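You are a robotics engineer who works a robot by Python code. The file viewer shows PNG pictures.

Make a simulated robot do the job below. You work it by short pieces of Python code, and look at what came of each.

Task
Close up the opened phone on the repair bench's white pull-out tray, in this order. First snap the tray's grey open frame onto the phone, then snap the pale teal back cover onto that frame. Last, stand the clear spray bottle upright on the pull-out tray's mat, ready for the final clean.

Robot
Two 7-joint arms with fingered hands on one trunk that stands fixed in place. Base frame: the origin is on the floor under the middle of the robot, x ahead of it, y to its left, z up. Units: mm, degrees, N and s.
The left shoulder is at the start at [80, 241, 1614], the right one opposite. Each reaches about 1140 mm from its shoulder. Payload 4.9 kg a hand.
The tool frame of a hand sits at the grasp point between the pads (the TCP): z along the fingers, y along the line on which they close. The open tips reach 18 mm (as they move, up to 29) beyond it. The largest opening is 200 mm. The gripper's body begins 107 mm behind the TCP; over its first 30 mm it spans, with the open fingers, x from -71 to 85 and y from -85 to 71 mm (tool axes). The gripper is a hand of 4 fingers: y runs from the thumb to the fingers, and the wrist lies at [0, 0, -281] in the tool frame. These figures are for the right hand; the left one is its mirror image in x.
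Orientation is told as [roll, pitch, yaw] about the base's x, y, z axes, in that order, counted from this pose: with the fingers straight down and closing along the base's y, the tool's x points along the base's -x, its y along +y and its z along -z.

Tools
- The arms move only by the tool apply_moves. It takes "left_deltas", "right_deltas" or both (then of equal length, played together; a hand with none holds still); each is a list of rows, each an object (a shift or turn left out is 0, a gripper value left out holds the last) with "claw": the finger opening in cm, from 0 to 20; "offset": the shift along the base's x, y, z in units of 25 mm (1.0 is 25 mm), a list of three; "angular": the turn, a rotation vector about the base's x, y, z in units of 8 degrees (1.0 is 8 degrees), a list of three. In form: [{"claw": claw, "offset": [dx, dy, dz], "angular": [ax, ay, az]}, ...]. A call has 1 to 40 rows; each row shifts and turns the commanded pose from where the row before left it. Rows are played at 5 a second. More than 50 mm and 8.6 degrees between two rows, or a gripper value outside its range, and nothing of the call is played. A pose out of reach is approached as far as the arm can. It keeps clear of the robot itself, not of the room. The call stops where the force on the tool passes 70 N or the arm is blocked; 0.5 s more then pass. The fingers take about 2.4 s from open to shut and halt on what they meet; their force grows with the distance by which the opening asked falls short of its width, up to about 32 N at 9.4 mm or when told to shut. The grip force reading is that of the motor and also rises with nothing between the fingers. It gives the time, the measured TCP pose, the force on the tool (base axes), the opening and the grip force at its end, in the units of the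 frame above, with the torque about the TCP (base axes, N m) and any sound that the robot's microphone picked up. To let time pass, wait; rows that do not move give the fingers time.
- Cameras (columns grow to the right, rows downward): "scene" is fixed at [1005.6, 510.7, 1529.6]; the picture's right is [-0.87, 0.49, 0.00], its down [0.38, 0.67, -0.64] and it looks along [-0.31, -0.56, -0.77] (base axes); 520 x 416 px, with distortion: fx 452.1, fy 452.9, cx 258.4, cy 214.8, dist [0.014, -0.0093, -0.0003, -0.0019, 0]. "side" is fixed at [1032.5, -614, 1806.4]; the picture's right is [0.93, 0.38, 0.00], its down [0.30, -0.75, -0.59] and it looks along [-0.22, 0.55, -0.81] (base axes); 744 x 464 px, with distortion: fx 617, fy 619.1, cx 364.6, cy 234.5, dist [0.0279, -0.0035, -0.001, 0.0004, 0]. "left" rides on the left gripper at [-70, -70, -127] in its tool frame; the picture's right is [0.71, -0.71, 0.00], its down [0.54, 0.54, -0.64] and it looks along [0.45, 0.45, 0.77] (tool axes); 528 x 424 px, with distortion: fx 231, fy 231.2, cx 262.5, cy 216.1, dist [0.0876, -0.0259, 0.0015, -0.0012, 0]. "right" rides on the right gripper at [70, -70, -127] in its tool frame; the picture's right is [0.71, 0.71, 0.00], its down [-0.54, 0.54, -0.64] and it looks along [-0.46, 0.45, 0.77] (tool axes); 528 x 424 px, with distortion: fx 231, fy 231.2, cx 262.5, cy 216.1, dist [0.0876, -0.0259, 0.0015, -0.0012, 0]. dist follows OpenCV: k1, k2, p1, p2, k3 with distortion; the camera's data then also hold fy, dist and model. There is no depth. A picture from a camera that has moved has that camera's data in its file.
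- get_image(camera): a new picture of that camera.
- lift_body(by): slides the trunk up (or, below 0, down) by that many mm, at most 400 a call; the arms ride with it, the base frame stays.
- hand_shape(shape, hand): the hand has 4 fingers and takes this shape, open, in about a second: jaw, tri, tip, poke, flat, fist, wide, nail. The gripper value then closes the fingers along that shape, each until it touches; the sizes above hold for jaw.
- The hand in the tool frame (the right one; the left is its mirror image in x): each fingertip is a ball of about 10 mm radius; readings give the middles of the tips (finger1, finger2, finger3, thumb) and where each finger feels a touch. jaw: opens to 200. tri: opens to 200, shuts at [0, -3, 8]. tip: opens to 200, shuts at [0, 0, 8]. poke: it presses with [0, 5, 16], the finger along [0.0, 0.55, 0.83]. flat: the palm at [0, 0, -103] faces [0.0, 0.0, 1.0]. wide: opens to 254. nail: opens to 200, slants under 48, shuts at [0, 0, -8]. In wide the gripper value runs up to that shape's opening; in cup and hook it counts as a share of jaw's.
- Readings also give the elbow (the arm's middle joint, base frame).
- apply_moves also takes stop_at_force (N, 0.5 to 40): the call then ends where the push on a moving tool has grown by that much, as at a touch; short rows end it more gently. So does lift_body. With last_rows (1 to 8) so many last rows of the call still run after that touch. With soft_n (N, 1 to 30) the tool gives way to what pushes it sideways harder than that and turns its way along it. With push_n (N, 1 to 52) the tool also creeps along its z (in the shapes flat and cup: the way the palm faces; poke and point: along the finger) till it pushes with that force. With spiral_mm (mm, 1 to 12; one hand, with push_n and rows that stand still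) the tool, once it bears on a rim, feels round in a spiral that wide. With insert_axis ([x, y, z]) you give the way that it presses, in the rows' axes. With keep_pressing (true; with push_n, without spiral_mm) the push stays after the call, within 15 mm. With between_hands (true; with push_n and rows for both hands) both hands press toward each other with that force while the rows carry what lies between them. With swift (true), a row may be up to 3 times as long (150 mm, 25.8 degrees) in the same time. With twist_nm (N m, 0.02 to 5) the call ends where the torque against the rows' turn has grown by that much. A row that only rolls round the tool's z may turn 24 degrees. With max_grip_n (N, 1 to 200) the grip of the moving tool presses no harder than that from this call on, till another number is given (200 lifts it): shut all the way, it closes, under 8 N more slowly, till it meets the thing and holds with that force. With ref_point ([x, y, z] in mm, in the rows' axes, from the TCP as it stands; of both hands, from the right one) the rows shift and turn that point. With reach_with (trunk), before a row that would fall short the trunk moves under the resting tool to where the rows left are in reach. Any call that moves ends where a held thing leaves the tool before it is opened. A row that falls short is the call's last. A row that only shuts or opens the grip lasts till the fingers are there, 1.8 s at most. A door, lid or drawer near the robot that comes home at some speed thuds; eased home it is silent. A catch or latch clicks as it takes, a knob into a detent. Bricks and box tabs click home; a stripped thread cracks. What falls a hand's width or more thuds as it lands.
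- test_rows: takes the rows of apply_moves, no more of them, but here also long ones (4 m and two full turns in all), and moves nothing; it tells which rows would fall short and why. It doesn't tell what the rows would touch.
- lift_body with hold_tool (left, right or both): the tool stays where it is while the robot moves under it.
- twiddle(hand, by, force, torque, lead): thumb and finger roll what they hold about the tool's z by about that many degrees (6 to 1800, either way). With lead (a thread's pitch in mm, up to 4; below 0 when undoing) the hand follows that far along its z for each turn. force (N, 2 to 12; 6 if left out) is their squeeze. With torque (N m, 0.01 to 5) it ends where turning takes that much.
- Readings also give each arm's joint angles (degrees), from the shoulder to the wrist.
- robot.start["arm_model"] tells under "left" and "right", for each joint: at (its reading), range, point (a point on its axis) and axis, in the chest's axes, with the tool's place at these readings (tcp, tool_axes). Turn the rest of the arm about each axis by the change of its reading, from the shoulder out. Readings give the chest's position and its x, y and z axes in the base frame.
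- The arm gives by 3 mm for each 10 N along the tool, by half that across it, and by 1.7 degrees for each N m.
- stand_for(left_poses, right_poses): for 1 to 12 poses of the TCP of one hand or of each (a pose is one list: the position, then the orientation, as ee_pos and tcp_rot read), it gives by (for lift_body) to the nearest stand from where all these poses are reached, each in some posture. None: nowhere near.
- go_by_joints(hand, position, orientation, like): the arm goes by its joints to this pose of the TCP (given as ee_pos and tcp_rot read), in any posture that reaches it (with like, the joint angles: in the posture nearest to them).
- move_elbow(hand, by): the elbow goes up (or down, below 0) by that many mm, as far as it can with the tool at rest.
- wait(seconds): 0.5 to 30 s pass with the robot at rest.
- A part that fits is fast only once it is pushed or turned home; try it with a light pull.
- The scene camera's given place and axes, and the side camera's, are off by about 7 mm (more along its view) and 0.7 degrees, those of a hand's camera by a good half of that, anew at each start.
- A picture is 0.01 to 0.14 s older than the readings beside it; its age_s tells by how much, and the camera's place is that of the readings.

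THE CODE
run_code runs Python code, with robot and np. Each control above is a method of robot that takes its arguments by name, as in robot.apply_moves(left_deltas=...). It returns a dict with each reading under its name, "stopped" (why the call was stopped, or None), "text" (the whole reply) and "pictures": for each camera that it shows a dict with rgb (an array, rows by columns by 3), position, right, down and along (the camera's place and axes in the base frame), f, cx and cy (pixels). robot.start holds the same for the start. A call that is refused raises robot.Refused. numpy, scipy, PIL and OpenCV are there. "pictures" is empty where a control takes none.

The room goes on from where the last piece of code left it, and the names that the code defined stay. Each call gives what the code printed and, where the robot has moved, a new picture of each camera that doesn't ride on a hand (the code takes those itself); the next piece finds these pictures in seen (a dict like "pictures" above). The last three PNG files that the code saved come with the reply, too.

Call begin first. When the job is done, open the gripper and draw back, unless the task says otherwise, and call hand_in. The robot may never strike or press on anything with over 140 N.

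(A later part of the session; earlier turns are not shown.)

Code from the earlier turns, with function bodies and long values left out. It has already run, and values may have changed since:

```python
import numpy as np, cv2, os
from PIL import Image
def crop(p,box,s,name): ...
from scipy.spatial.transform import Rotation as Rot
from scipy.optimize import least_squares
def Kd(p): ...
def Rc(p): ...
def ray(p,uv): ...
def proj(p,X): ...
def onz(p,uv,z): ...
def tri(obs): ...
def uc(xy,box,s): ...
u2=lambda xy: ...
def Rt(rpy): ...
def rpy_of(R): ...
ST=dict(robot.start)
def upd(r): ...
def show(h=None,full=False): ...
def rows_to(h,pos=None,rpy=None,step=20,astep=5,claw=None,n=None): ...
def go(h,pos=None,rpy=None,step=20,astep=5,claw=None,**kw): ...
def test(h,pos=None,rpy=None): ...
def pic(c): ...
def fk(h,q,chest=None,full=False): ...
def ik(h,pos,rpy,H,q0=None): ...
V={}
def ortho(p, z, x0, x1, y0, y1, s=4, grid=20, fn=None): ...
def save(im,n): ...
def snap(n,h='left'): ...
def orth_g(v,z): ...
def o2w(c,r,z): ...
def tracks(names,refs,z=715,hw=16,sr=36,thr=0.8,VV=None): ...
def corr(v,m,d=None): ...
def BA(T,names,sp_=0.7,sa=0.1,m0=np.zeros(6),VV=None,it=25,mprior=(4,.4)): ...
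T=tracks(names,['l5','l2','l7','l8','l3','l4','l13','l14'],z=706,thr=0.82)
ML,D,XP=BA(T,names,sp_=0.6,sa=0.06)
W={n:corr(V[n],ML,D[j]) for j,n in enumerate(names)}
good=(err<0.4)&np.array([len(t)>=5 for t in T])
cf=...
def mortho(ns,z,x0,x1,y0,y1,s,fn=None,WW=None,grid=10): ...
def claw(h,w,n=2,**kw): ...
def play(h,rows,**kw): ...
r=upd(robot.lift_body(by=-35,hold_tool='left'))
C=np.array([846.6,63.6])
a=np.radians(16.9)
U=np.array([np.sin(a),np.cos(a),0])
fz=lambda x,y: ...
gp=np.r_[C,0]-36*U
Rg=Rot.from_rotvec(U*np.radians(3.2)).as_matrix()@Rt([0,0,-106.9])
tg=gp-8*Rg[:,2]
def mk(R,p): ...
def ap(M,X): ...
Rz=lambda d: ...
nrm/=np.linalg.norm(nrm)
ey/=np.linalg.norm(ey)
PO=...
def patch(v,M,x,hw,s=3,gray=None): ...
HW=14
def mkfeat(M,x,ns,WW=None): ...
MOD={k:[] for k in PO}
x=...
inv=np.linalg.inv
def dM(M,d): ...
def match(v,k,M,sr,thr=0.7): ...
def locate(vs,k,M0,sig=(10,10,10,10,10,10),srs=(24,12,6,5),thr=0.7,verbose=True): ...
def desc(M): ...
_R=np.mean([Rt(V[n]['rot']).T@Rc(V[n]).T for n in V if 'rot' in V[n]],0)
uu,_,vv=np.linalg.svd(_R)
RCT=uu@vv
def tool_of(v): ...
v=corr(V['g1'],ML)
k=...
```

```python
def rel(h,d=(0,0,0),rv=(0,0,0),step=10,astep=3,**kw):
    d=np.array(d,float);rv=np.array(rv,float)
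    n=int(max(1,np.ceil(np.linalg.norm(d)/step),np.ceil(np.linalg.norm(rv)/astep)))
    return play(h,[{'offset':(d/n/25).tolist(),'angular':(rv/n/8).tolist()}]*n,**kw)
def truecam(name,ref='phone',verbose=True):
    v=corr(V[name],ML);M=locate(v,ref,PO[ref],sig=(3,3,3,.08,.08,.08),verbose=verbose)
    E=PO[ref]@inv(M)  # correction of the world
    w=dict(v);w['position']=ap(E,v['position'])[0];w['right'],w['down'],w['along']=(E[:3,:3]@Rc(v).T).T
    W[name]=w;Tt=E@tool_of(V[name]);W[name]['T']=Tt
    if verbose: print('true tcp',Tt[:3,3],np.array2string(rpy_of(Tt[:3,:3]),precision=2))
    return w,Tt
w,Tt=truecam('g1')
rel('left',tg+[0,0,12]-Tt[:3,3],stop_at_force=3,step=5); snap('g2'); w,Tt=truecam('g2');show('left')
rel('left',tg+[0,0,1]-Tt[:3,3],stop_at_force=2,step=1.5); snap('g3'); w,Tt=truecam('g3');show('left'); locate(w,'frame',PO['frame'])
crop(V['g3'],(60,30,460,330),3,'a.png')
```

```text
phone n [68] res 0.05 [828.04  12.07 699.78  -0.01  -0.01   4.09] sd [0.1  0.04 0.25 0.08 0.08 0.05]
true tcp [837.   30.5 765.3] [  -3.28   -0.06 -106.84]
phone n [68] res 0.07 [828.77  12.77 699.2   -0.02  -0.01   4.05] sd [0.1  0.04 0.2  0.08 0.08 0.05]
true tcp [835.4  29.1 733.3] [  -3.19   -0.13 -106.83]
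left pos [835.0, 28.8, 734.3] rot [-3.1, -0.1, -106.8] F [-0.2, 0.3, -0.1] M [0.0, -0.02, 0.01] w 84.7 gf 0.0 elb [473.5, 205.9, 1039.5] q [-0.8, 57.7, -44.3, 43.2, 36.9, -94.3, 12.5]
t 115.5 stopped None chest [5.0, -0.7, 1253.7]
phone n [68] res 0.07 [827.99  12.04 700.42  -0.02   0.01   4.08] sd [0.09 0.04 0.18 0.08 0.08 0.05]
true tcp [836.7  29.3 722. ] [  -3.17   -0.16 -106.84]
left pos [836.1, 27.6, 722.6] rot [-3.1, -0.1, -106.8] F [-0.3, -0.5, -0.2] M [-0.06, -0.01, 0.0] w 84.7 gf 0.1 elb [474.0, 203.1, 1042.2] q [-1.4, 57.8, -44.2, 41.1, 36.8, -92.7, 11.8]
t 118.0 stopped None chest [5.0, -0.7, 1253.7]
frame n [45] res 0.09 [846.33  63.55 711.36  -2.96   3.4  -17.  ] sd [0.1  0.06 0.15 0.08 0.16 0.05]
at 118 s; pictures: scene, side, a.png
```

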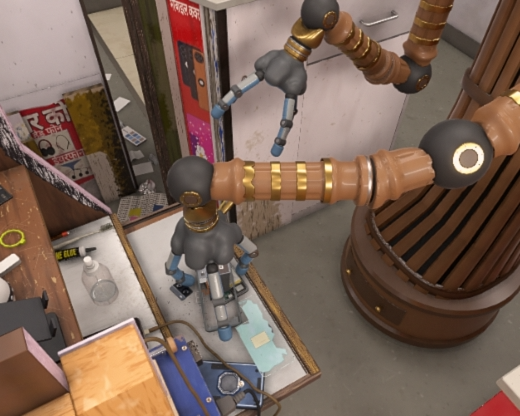

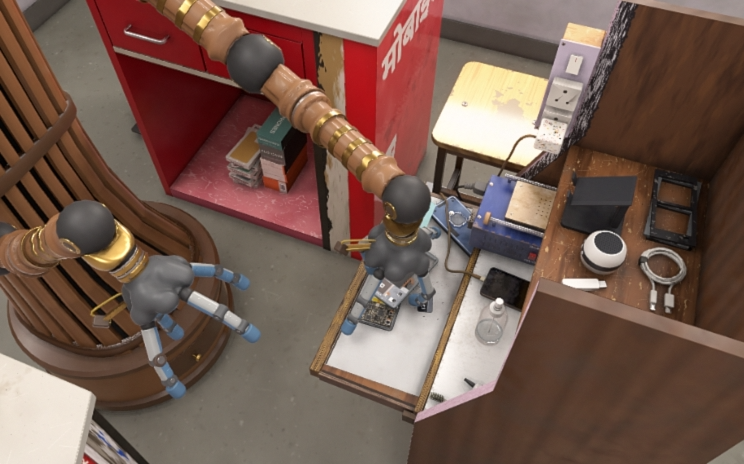

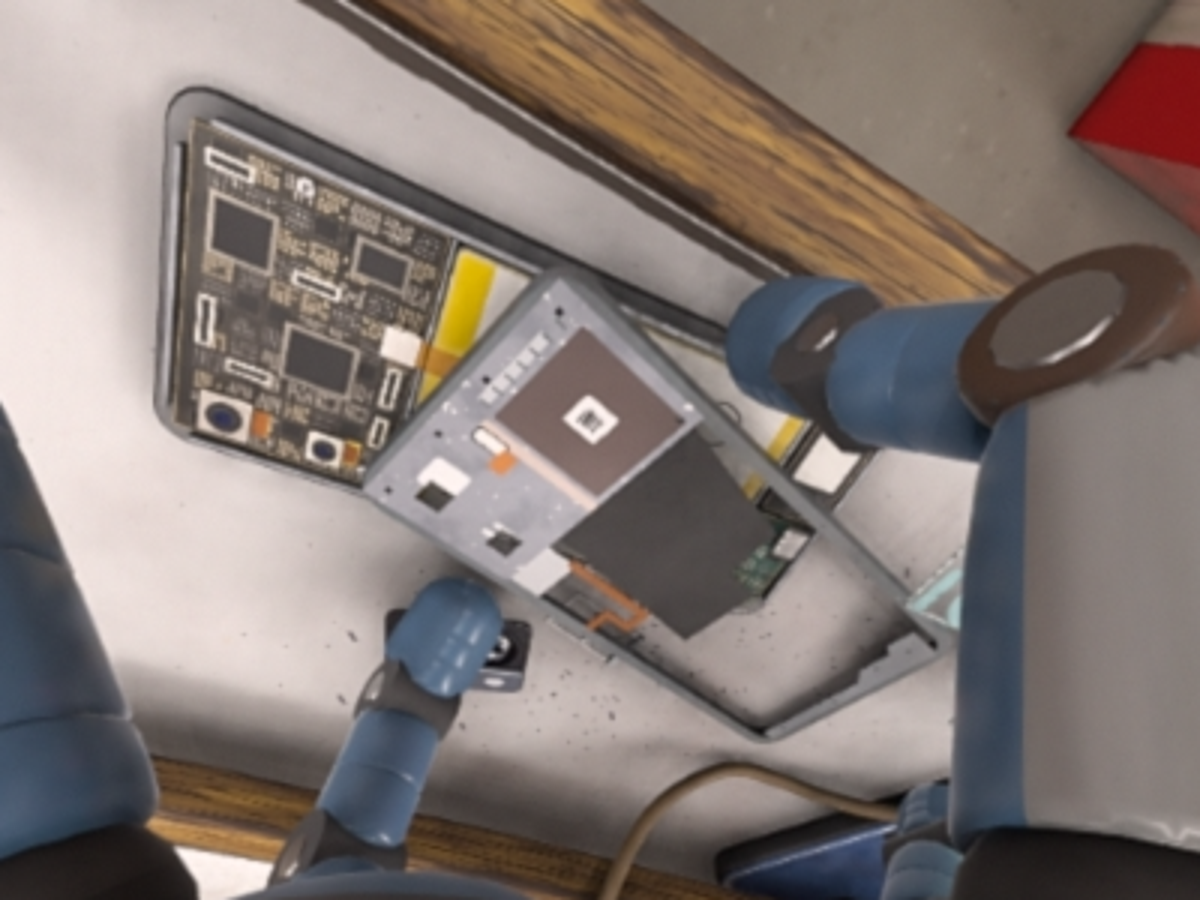

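```python
r=play('left',[{'claw':6.0},{},{},{},{}],max_grip_n=7); print(r['text'].split('right_ee')[0])
snap('g4'); w,Tt=truecam('g4');show('left'); M=locate(w,'frame',PO['frame']); print(desc(inv(Tt)@M))
crop(V['g4'],(60,30,460,330),3,'a.png')
```

```text
>> left_touch: [-, [0.2, 35.7, 7.9], -, [0.0, -37.1, 10.4]]
t: 119.8
left_ee_pos: [836.0, 27.6, 722.5]
left_tcp_rot: [-3.1, -0.1, -106.8]
left_ft_force: [-0.5, 0.0, 0.3]
left_mean force: [-0.48, -0.1, 0.04]
left_moment: [0.02, 0.02, 0.0]
left_gripper_width: 72.2
left_finger_force: 7.1
left_shape: tip
left_fingertips: [[-117.2, -0.6, 6.2], [-0.2, 44.2, 7.3], [118.2, -0.4, 6.7], [0.4, -45.3, 8.2]]
left_touch: [-, [0.2, 35.7, 7.9], -, [0.0, -37.1, 10.4]]
left_joint angles: [-1.4, 57.8, -44.2, 41.1, 36.8, -92.7, 11.8]
left_elbow: [474.0, 203.1, 1042.2]

phone n [67] res 0.09 [828.41  11.95 700.27  -0.03  -0.01   3.9 ] sd [0.1  0.04 0.19 0.08 0.08 0.06]
true tcp [836.2  29.5 722.2] [  -3.23   -0.12 -106.66]
left pos [836.0, 27.6, 722.8] rot [-3.1, -0.1, -106.8] F [-0.6, 0.7, 0.3] M [0.04, 0.04, 0.01] w 72.2 gf 7.0 elb [475.5, 199.8, 1039.4] q [-1.5, 57.8, -44.2, 41.0, 36.8, -92.7, 11.8]
t 120.3 stopped None chest [5.0, -0.7, 1253.7]
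frame n [44] res 0.09 [844.46  64.16 711.77  -3.72   2.78 -16.97] sd [0.11 0.06 0.16 0.1  0.19 0.05]
[ 35.63  -1.47  10.48 176.42   0.45  90.3 ]
at 120 s; pictures: scene, side, a.png
```

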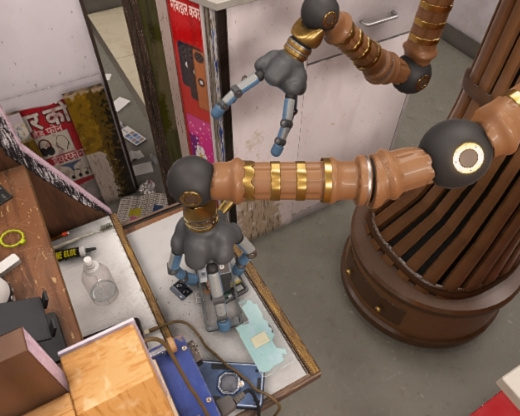

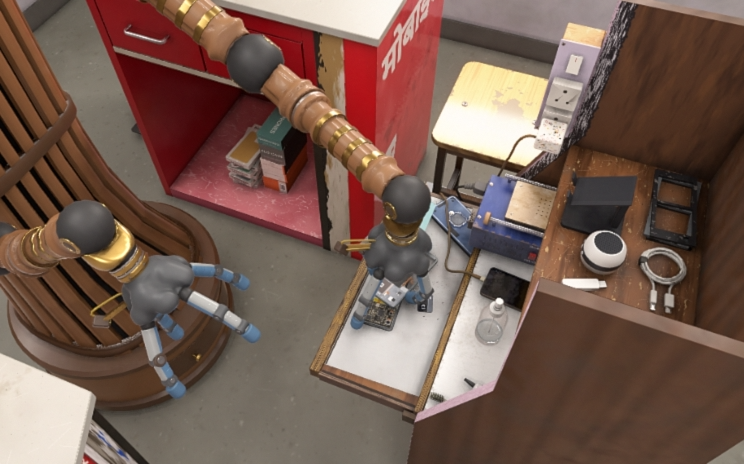

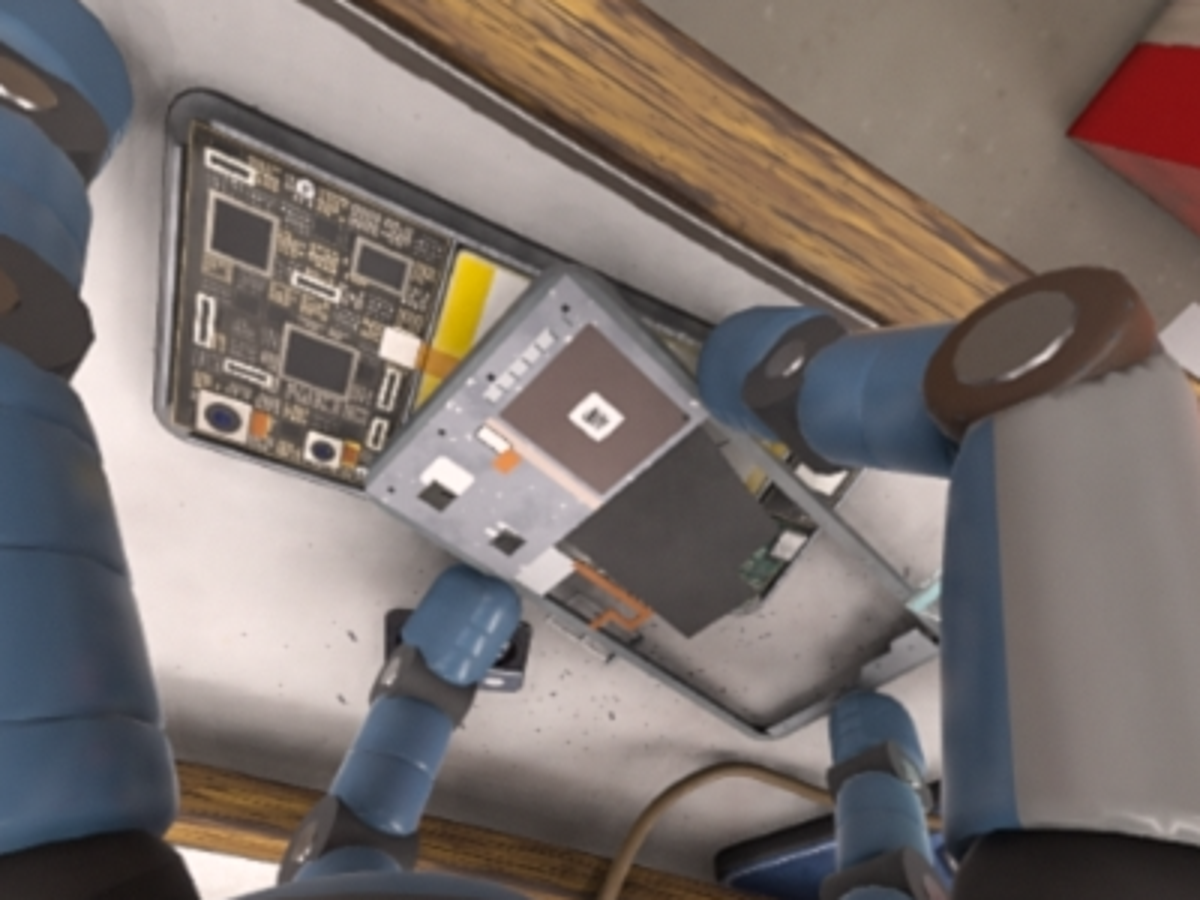

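```python
print(ST['left_fingertips'],ST['left_touch'])
upd(robot.wait(seconds=1.5));print(ST['left_fingertips'],ST['left_touch'],ST['left_finger_force'])
rel('left',[2,-1,4],step=1.5); rel('left',[3,-8,3],step=3)
snap('g5'); w,Tt=truecam('g5');show('left'); M=locate(w,'frame',Tt@inv(W['g4']['T'])@M); print(desc(inv(Tt)@M));print(ST['left_fingertips'])
crop(V['g5'],(60,30,460,330),3,'a.png')
```

```text
[[-115.0, 0.6, 5.9], [-0.2, 44.2, 7.3], [116.7, -0.1, 6.1], [0.4, -45.3, 8.2]] [None, [-0.4, 36.4, 8.2], None, [-0.2, -38.1, 10.5]]
[[-115.0, 0.6, 5.9], [-0.2, 44.2, 7.3], [116.7, -0.1, 6.1], [0.4, -45.3, 8.2]] [None, [-0.4, 35.6, 7.8], None, [1.2, -37.5, 9.5]] 7.7
  >> left_touch: [-, [0.2, 36.0, 7.7], -, [-0.2, -38.5, 8.8]]
  >> left_touch: [-, [-6.5, 30.0, 17.0], -, [-5.7, -38.8, 17.5]]
STOPPED stopped in row 4 (left hand): the held thing left the tool; the commanded pose is now the measured one
phone n [63] res 0.08 [828.21  10.78 699.69  -0.04  -0.02   3.9 ] sd [0.1  0.03 0.21 0.08 0.08 0.05]
true tcp [841.8  20.9 730.7] [  -3.17   -0.07 -106.71]
left pos [841.8, 19.8, 731.0] rot [-3.1, -0.1, -106.9] F [0.0, 0.7, 1.5] M [-0.02, -0.03, 0.01] w 60.5 gf 0.0 elb [477.0, 191.9, 1053.1] q [-2.9, 59.3, -43.6, 38.6, 37.1, -92.2, 11.6]
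t 125.2 stopped None chest [4.8, -0.8, 1253.7]
frame n [43] res 0.08 [852.04  53.05 711.69  -2.48   4.3  -17.5 ] sd [0.11 0.06 0.18 0.1  0.19 0.05]
[ 33.77   1.64  18.85 177.64  -1.13  90.78]
[[-145.3, -0.1, -12.2], [0.3, 37.0, 6.6], [145.6, -0.1, -12.1], [0.1, -38.7, 8.5]]
at 125 s; pictures: scene, side, a.png
```

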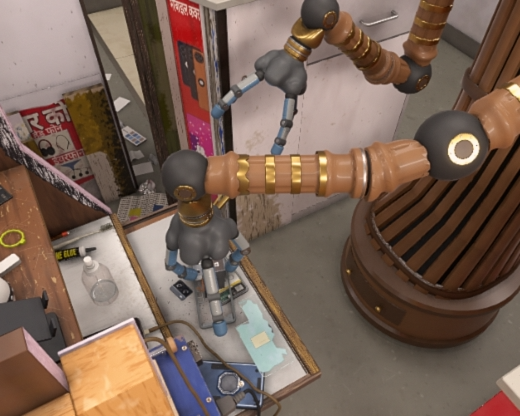

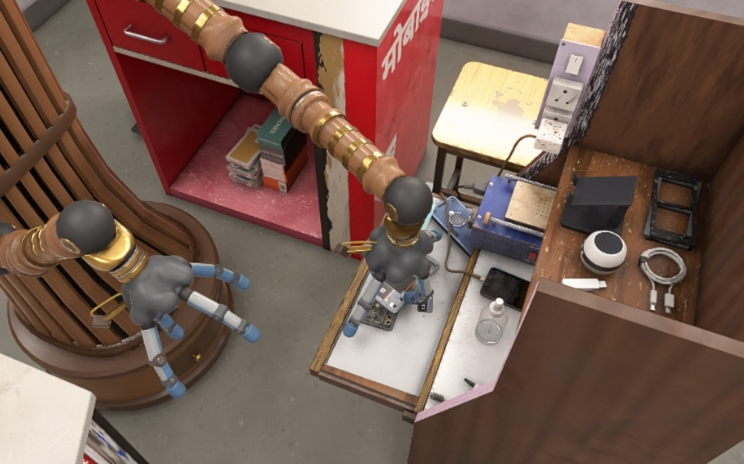

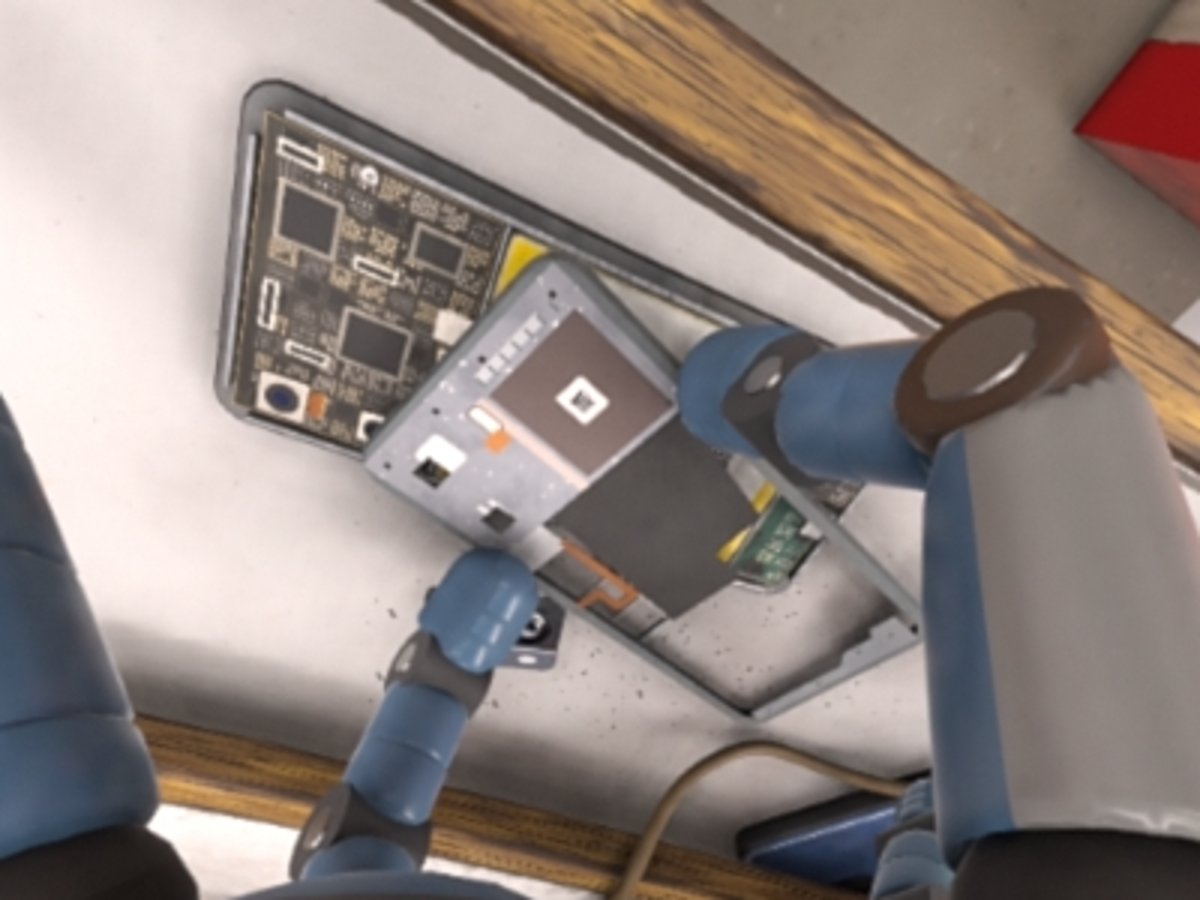

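```python
PO['frame']=M.copy()
rel('left',[0,0,12],step=4); claw('left',84)
vt=corr({**V['g4'],'position':np.array([-70,-70,-127.]),'right':RCT[:,0],'down':RCT[:,1],'along':RCT[:,2]},ML)
def onx(v,uv,x):
    o,r=ray(v,uv);return o+r*(x-o[0])/r[0]
for nm,pp in (('g4 thumb dip',(787,358)),('g4 thumb pip',(1015,328)),('g4 far dip',(378,685)),('g3 thumb dip',(820,330)),('g3 thumb pip',(1055,318)),('g3 far dip',(372,690)),('g5 thumb dip',(765,375)),('g5 thumb pip',(980,355)),('g5 far dip',(405,660))):
    print(nm,[onx(vt,uc(pp,(60,30),3),x) for x in(-9,-11,-13)])
def drawball(im,v,c,r,box,s):
    o=v['position'];d=c-o;d/=np.linalg.norm(d);e1=np.cross(d,[0,0,1]);e1/=np.linalg.norm(e1);e2=np.cross(d,e1)
    th=np.linspace(0,2*np.pi,40);uv=proj(v,c+r*(np.outer(np.cos(th),e1)+np.outer(np.sin(th),e2)))
    for p in uv: cv2.circle(im,(int((p[0]+.5-box[0])*s),int((p[1]+.5-box[1])*s)),1,(255,0,0),-1)
box=(160,90,400,290)
im=np.array(Image.fromarray(V['g4']['rgb']).crop(box).resize((240*5,200*5),Image.BICUBIC))
for c in ([-0.2,44.2,7.3],[0.4,-45.3,8.2],[116.7,-0.1,6.1]): drawball(im,vt,np.array(c),10,box,5)
save(im,'a.png')
```

```text
g4 thumb dip [array([ -9. , -57.3, -13.5]), array([-11. , -57.8, -17.4]), array([-13. , -58.3, -21.4])]
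g4 thumb pip [array([ -9. , -82.3, -45.8]), array([-11. , -81.9, -48.6]), array([-13. , -81.6, -51.4])]
g4 far dip [array([-9. , 71.9, -9.5]), array([-11. ,  67.1, -13.6]), array([-13. ,  62.2, -17.6])]
g3 thumb dip [array([ -9. , -64. , -13.3]), array([-11. , -64.3, -17.2]), array([-13. , -64.5, -21.2])]
g3 thumb pip [array([ -9. , -85.5, -48.7]), array([-11. , -85. , -51.5]), array([-13. , -84.5, -54.2])]
g3 far dip [array([-9. , 74.7, -9.5]), array([-11. ,  69.7, -13.6]), array([-13. ,  64.8, -17.6])]
g5 thumb dip [array([ -9. , -52.7, -13.2]), array([-11. , -53.4, -17.1]), array([-13., -54., -21.])]
g5 thumb pip [array([ -9. , -77.9, -46.2]), array([-11. , -77.7, -49. ]), array([-13. , -77.5, -51.8])]
g5 far dip [array([-9. , 60.4, -8.3]), array([-11. ,  55.9, -12.4]), array([-13. ,  51.4, -16.5])]
at 128 s; pictures: scene, side, a.png
```

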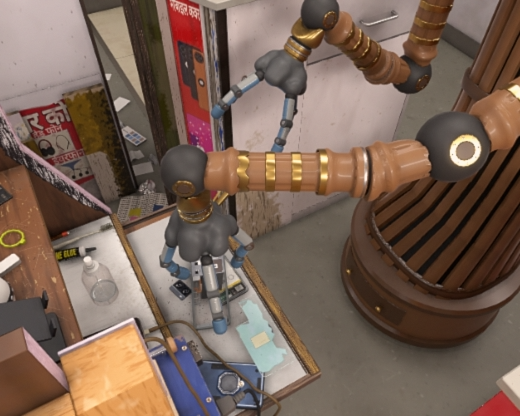

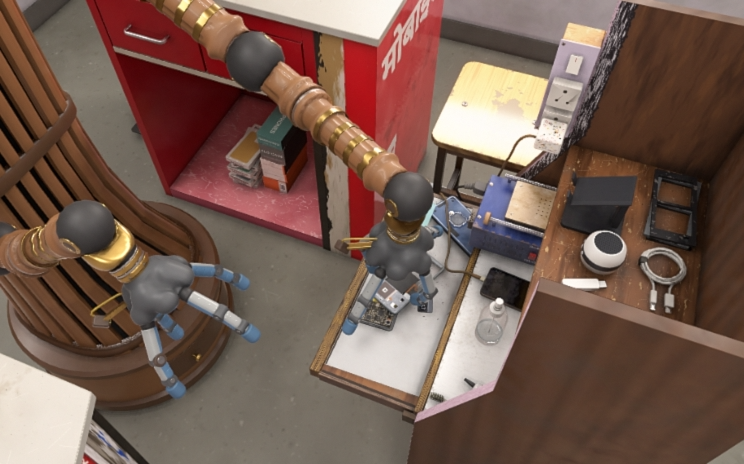

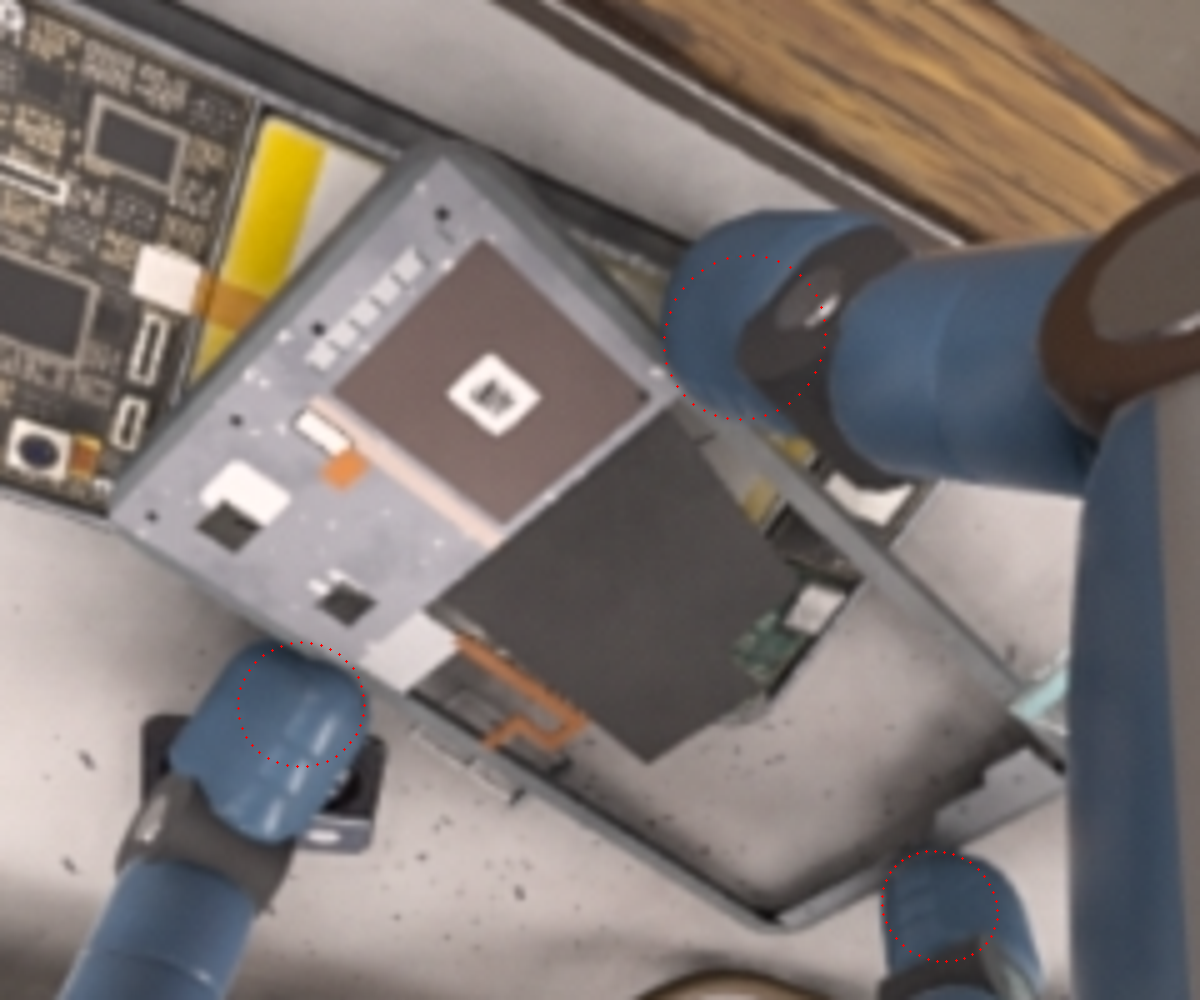

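```python
rel('left',[-5,-5,45]); upd(robot.hand_shape(shape='jaw',hand='left')); claw('left',119)
def plan45(Mf,u0,su,sv,zc,off=-45):
    yaw=np.degrees(np.arctan2(Mf[1,0],Mf[0,0]));Rq=Rz(yaw);c=Mf[:3,3]+u0*Rq[:,1];c[2]=zc
    n=Rq@np.array([-sv,-su,1]);n/=np.linalg.norm(n);ax=np.cross([0,0,1],n)
    Rg=Rot.from_rotvec(ax).as_matrix()@Rt([0,0,yaw+off]);return mk(Rg,c-8*Rg[:,2])
TG=plan45(PO['frame'],-18,-0.0214,-0.0439,713.25);print(TG[:3,3],rpy_of(TG[:3,:3]))
go('left',TG[:3,3]+[0,0,30],rpy_of(TG[:3,:3])); snap('g6'); 
Mp=locate(corr(V['g6'],ML),'phone',PO['phone'],sig=(3,3,3,.08,.08,2));Mw=locate(corr(V['g6'],ML),'world',PO['world'],sig=(3,3,3,.01,.01,.01))
w,Tt=truecam('g6');PO['frame']=locate(w,'frame',PO['frame']);show('left');print(ST['left_fingertips'])
crop(V['g6'],(60,30,460,330),3,'a.png')
```

```text
[847.   35.9 721.2] [ -2.6   0.9 -62.5]
phone n [64] res 0.06 [827.02  11.72 699.82   0.03   0.02   3.97] sd [0.04 0.02 0.15 0.07 0.08 0.04]
world n [10] res 0.22 [-1.1   0.59  0.05  0.   -0.    0.  ] sd [0.15 0.22 0.26 0.01 0.01 0.01]
phone n [64] res 0.06 [827.01  11.72 699.82   0.03   0.02   3.98] sd [0.04 0.02 0.15 0.08 0.08 0.04]
true tcp [847.2  36.9 749.1] [ -2.6    0.95 -62.29]
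frame n [47] res 0.11 [859.15  53.32 711.09  -2.35   3.88 -21.57] sd [0.05 0.09 0.19 0.12 0.2  0.04]
left pos [847.1, 35.8, 750.6] rot [-2.6, 0.9, -62.5] F [0.8, -0.7, 0.1] M [-0.03, 0.01, -0.01] w 118.6 gf 0.0 elb [473.6, 194.5, 1044.9] q [-2.8, 57.5, -34.9, 42.1, 30.4, -95.8, 53.1]
t 135.1 stopped None chest [5.0, -0.7, 1253.7]
[[-69.3, -0.2, 8.3], [-1.0, 68.8, 7.5], [69.6, 0.0, 7.7], [-0.4, -68.4, 8.0]]
at 135 s; pictures: scene, side, a.png
```

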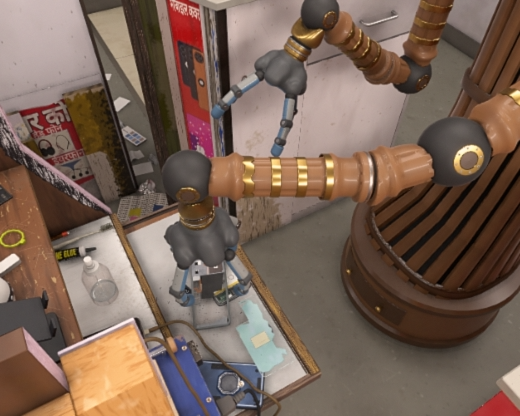

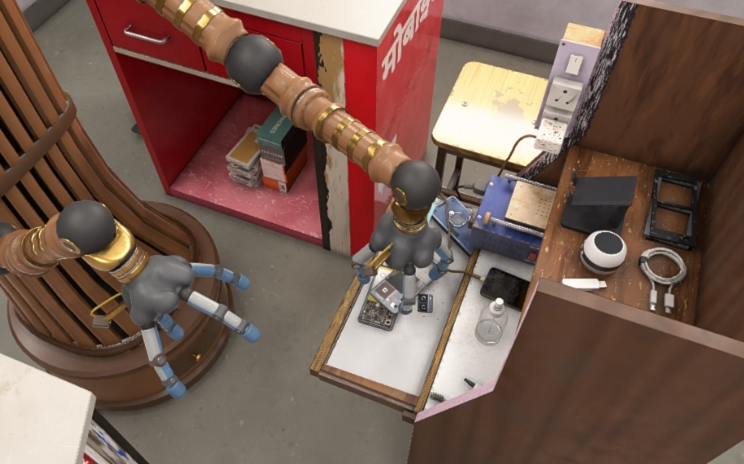

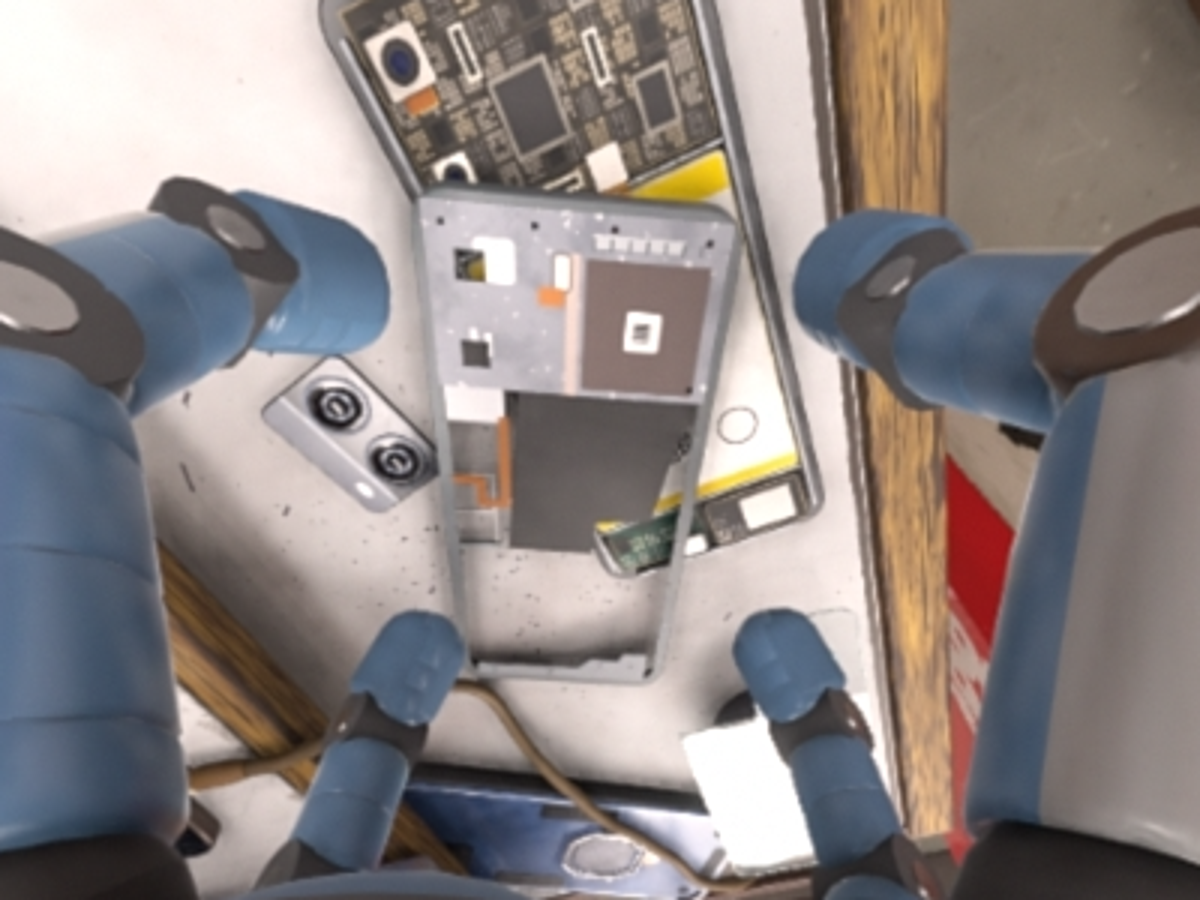

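```python
upd(robot.wait(seconds=2)); snap('g7'); w,Tt=truecam('g7');PO['frame']=locate(w,'frame',PO['frame'])
Mf=PO['frame']
for u0 in(-10,-14,-18):
    print(u0,[ap(Mf,[sv*46.75,u0+su*46.75,0])[0].round(1).tolist()+[round(ap(Mf,[sv*36.75,u0+su*46.75,0])[0][2],1)] for sv,su in((-1,1),(-1,-1),(1,1),(1,-1))])
save(ortho(w,705,770,960,-90,190,5),'a.png')
```

```text
phone n [64] res 0.06 [827.03  11.71 699.82   0.03   0.02   3.98] sd [0.04 0.02 0.15 0.08 0.08 0.04]
true tcp [847.2  36.9 749. ] [ -2.6    0.95 -62.3 ]
frame n [47] res 0.09 [859.14  53.34 711.06  -2.35   3.88 -21.57] sd [0.05 0.09 0.19 0.12 0.2  0.04]
-10 [[829.2, 104.7, 712.7, np.float64(712.0)], [795.1, 17.7, 716.5, np.float64(715.9)], [915.9, 70.4, 706.4, np.float64(707.1)], [881.8, -16.6, 710.2, np.float64(710.9)]]
-14 [[827.7, 100.9, 712.9, np.float64(712.2)], [793.6, 14.0, 716.7, np.float64(716.0)], [914.5, 66.7, 706.6, np.float64(707.2)], [880.4, -20.3, 710.4, np.float64(711.0)]]
-18 [[826.3, 97.2, 713.0, np.float64(712.4)], [792.2, 10.3, 716.9, np.float64(716.2)], [913.0, 62.9, 706.7, np.float64(707.4)], [878.9, -24.0, 710.5, np.float64(711.2)]]
at 138 s; pictures: scene, side, a.png
```

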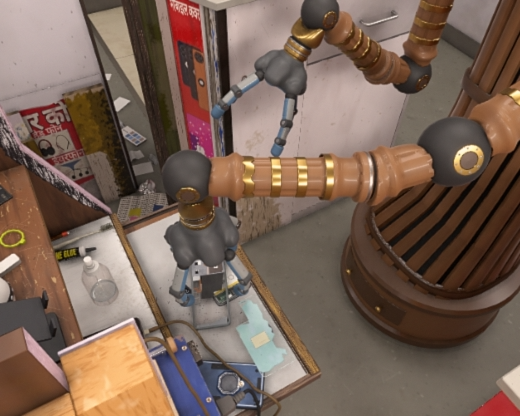

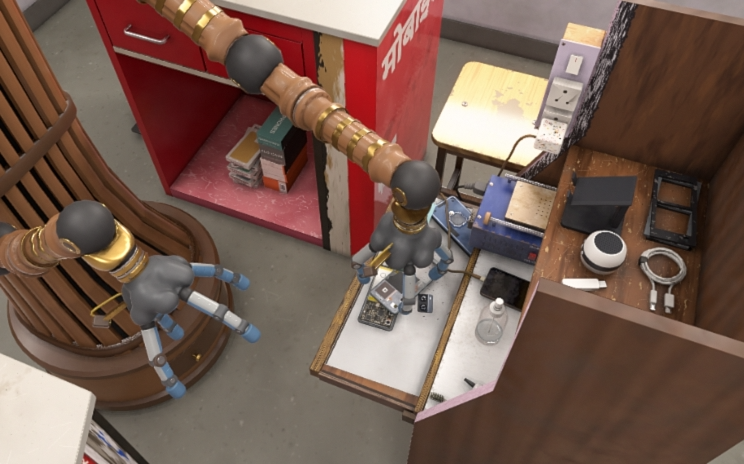

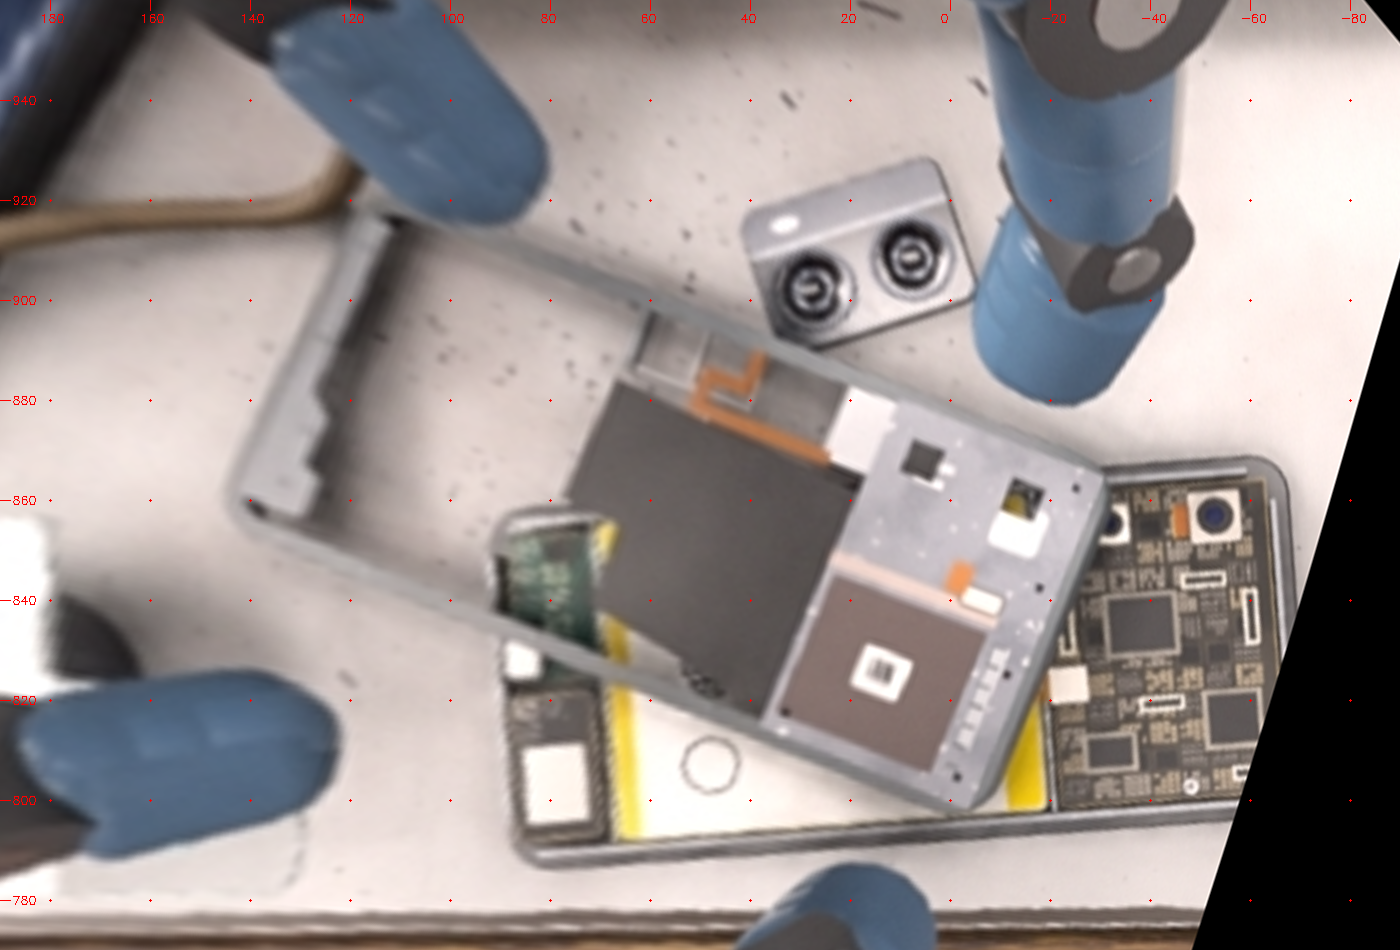

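```python
def toT(h,Tt,TG,dz=0,**kw):
    return rel(h,TG[:3,3]+[0,0,dz]-Tt[:3,3],Rot.from_matrix(TG[:3,:3]@Tt[:3,:3].T).as_rotvec(degrees=True),**kw)
TG=plan45(PO['frame'],-19.5,-0.0267,-0.0406,713.35);print(TG[:3,3],rpy_of(TG[:3,:3]))
toT('left',Tt,TG,22,step=4); snap('g8'); w,Tt=truecam('g8')
toT('left',Tt,TG,8,step=3,stop_at_force=2); snap('g8'); w,Tt=truecam('g8')
toT('left',Tt,TG,0,step=1,stop_at_force=2); snap('g9'); w,Tt=truecam('g9');show('left');M=locate(w,'frame',PO['frame'])
crop(V['g9'],(60,30,460,330),3,'a.png')
```

```text
[852.4  35.3 721.3] [ -2.7   0.6 -66.6]
phone n [63] res 0.07 [827.53   9.81 699.23  -0.03   0.01   3.93] sd [0.04 0.02 0.14 0.07 0.08 0.04]
true tcp [852.8  35.3 743.4] [ -2.84   0.22 -66.59]
phone n [62] res 0.08 [829.14  11.59 700.13   0.02   0.03   3.89] sd [0.04 0.02 0.12 0.07 0.08 0.04]
true tcp [852.2  35.5 728.8] [ -2.55   0.72 -66.55]
phone n [63] res 0.09 [828.11  11.48 700.02  -0.     0.02   3.91] sd [0.04 0.02 0.12 0.07 0.08 0.04]
true tcp [851.8  35.5 722.3] [ -2.84   0.41 -66.57]
left pos [852.7, 34.3, 722.8] rot [-2.9, 0.6, -66.6] F [0.8, 0.0, -0.3] M [0.01, -0.01, 0.0] w 118.6 gf 0.1 elb [475.0, 185.8, 1049.7] q [-4.5, 58.6, -34.8, 35.3, 30.9, -91.0, 47.0]
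t 143.5 stopped None chest [5.0, -0.8, 1253.7]
frame n [48] res 0.11 [859.17  53.29 711.24  -2.35   3.58 -21.58] sd [0.05 0.08 0.15 0.1  0.17 0.04]
at 143 s; pictures: scene, side, a.png
```

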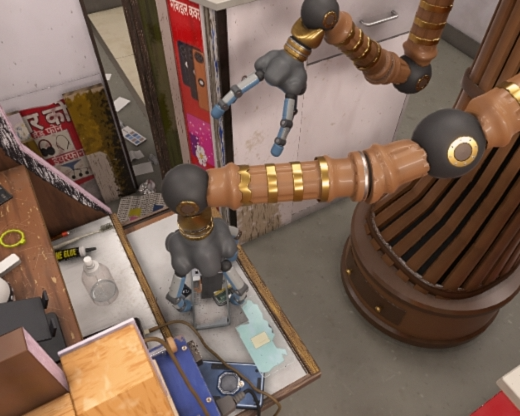

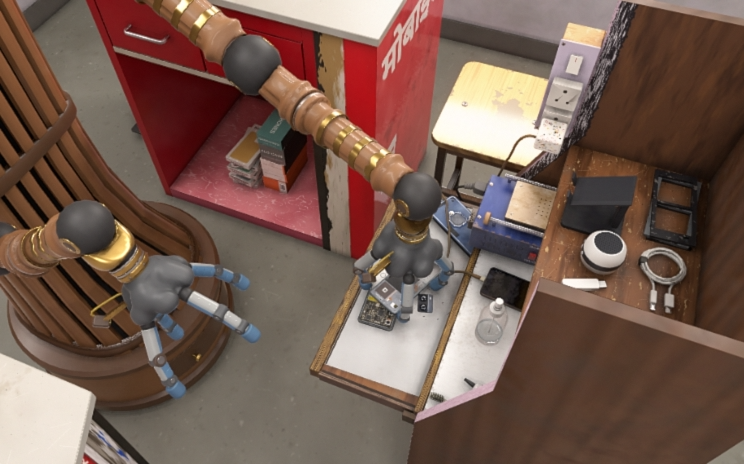

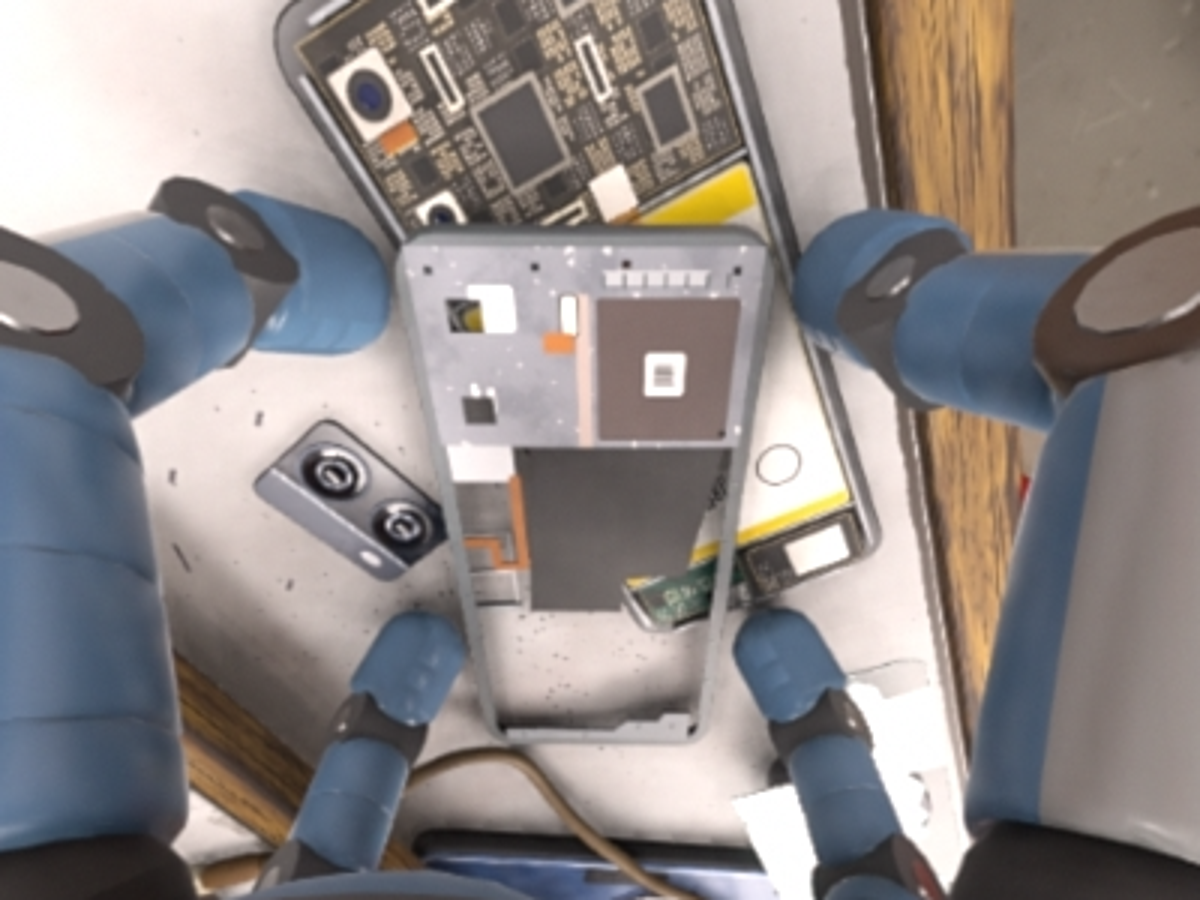

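```python
for i in range(5):
    rel('left',[0,0,-0.7]); r=upd(robot.wait(seconds=0.6)); V['g9']=pic('left'); w,Tt=truecam('g9',verbose=False)
    print(Tt[:3,3],r.get('left_mean force'),r['left_ft_force'],r['left_moment'],r.get('left_touch'))
    if r.get('left_touch') and any(t is not None for t in r['left_touch']): break
    if r['left_mean force'][2]>1: break
```

```text
>> left_touch: [-, [-4.3, 69.2, 19.9], -, -]
[852.9  35.  722.1] [-0.65, -0.09, 3.08] [-2.0, 0.4, 2.3] [0.05, -0.14, 0.05] [None, [-4.6, 68.8, 18.9], None, None]
at 145 s; pictures: scene, side
```

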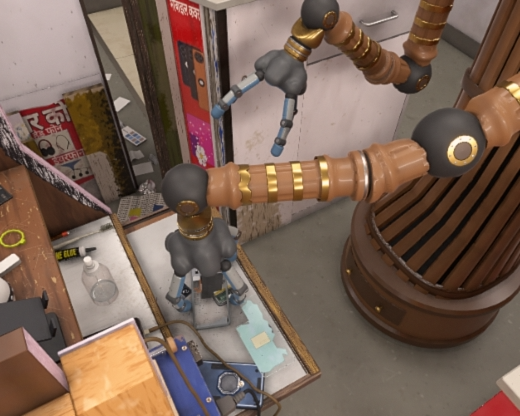

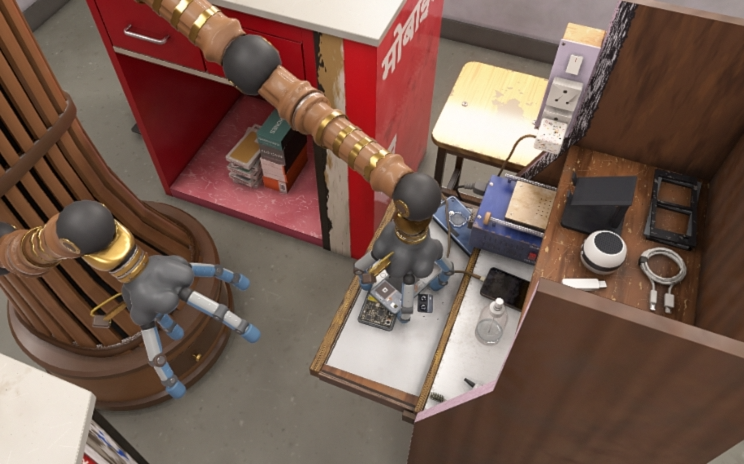

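```python
rel('left',[0,0,0.7])
def inhand(name,k,Mh,h='left',**kw):
    v=corr({**V[name],'position':np.array([-70,-70,-127.]),'right':RCT[:,0],'down':RCT[:,1],'along':RCT[:,2]},ML);v.pop('gray',None)
    return locate(v,k,Mh,**kw)
r=play('left',[{'claw':10.0},{},{},{},{}],max_grip_n=4); show('left'); print(ST['left_fingertips'])
snap('h1'); w,Tt=truecam('h1'); M=locate(w,'frame',PO['frame']); MH=inv(Tt)@M; print(desc(MH)); print(ST['left_touch'],ST['left_finger_force'])
crop(V['h1'],(60,30,460,330),3,'a.png')
```

```text
>> left_touch: [-, [-3.4, 70.0, 18.7], -, -]
  >> left_touch: [[-58.1, -4.6, 10.8], [3.5, 56.0, 12.4], [58.2, 3.7, 12.4], [-5.6, -57.0, 9.2]]
left pos [852.7, 35.7, 722.6] rot [-2.8, 0.7, -66.7] F [-0.2, 0.2, 0.5] M [0.03, -0.03, 0.01] w 106.4 gf 4.0 elb [475.8, 183.1, 1052.6] q [-4.7, 59.0, -34.8, 34.6, 30.8, -90.8, 46.9]
t 146.9 stopped None chest [4.9, -0.8, 1253.7]
[[-62.8, 0.3, 7.7], [-1.0, 61.1, 7.5], [63.2, -1.2, 7.7], [0.9, -62.8, 7.6]]
phone n [63] res 0.08 [828.56  11.4  699.84  -0.01   0.02   3.91] sd [0.04 0.02 0.12 0.07 0.08 0.04]
true tcp [852.7  35.6 722.6] [ -2.83   0.53 -66.57]
frame n [46] res 0.13 [859.01  53.77 711.32  -2.29   4.07 -21.31] sd [0.05 0.09 0.16 0.11 0.18 0.04]
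[ 14.07  13.6   10.75 179.33  -1.69 134.67]
[[-58.7, -4.1, 10.6], [4.7, 55.5, 12.5], [57.8, 4.6, 12.3], [-6.2, -56.3, 9.4]] 3.6
at 147 s; pictures: scene, side, a.png
```

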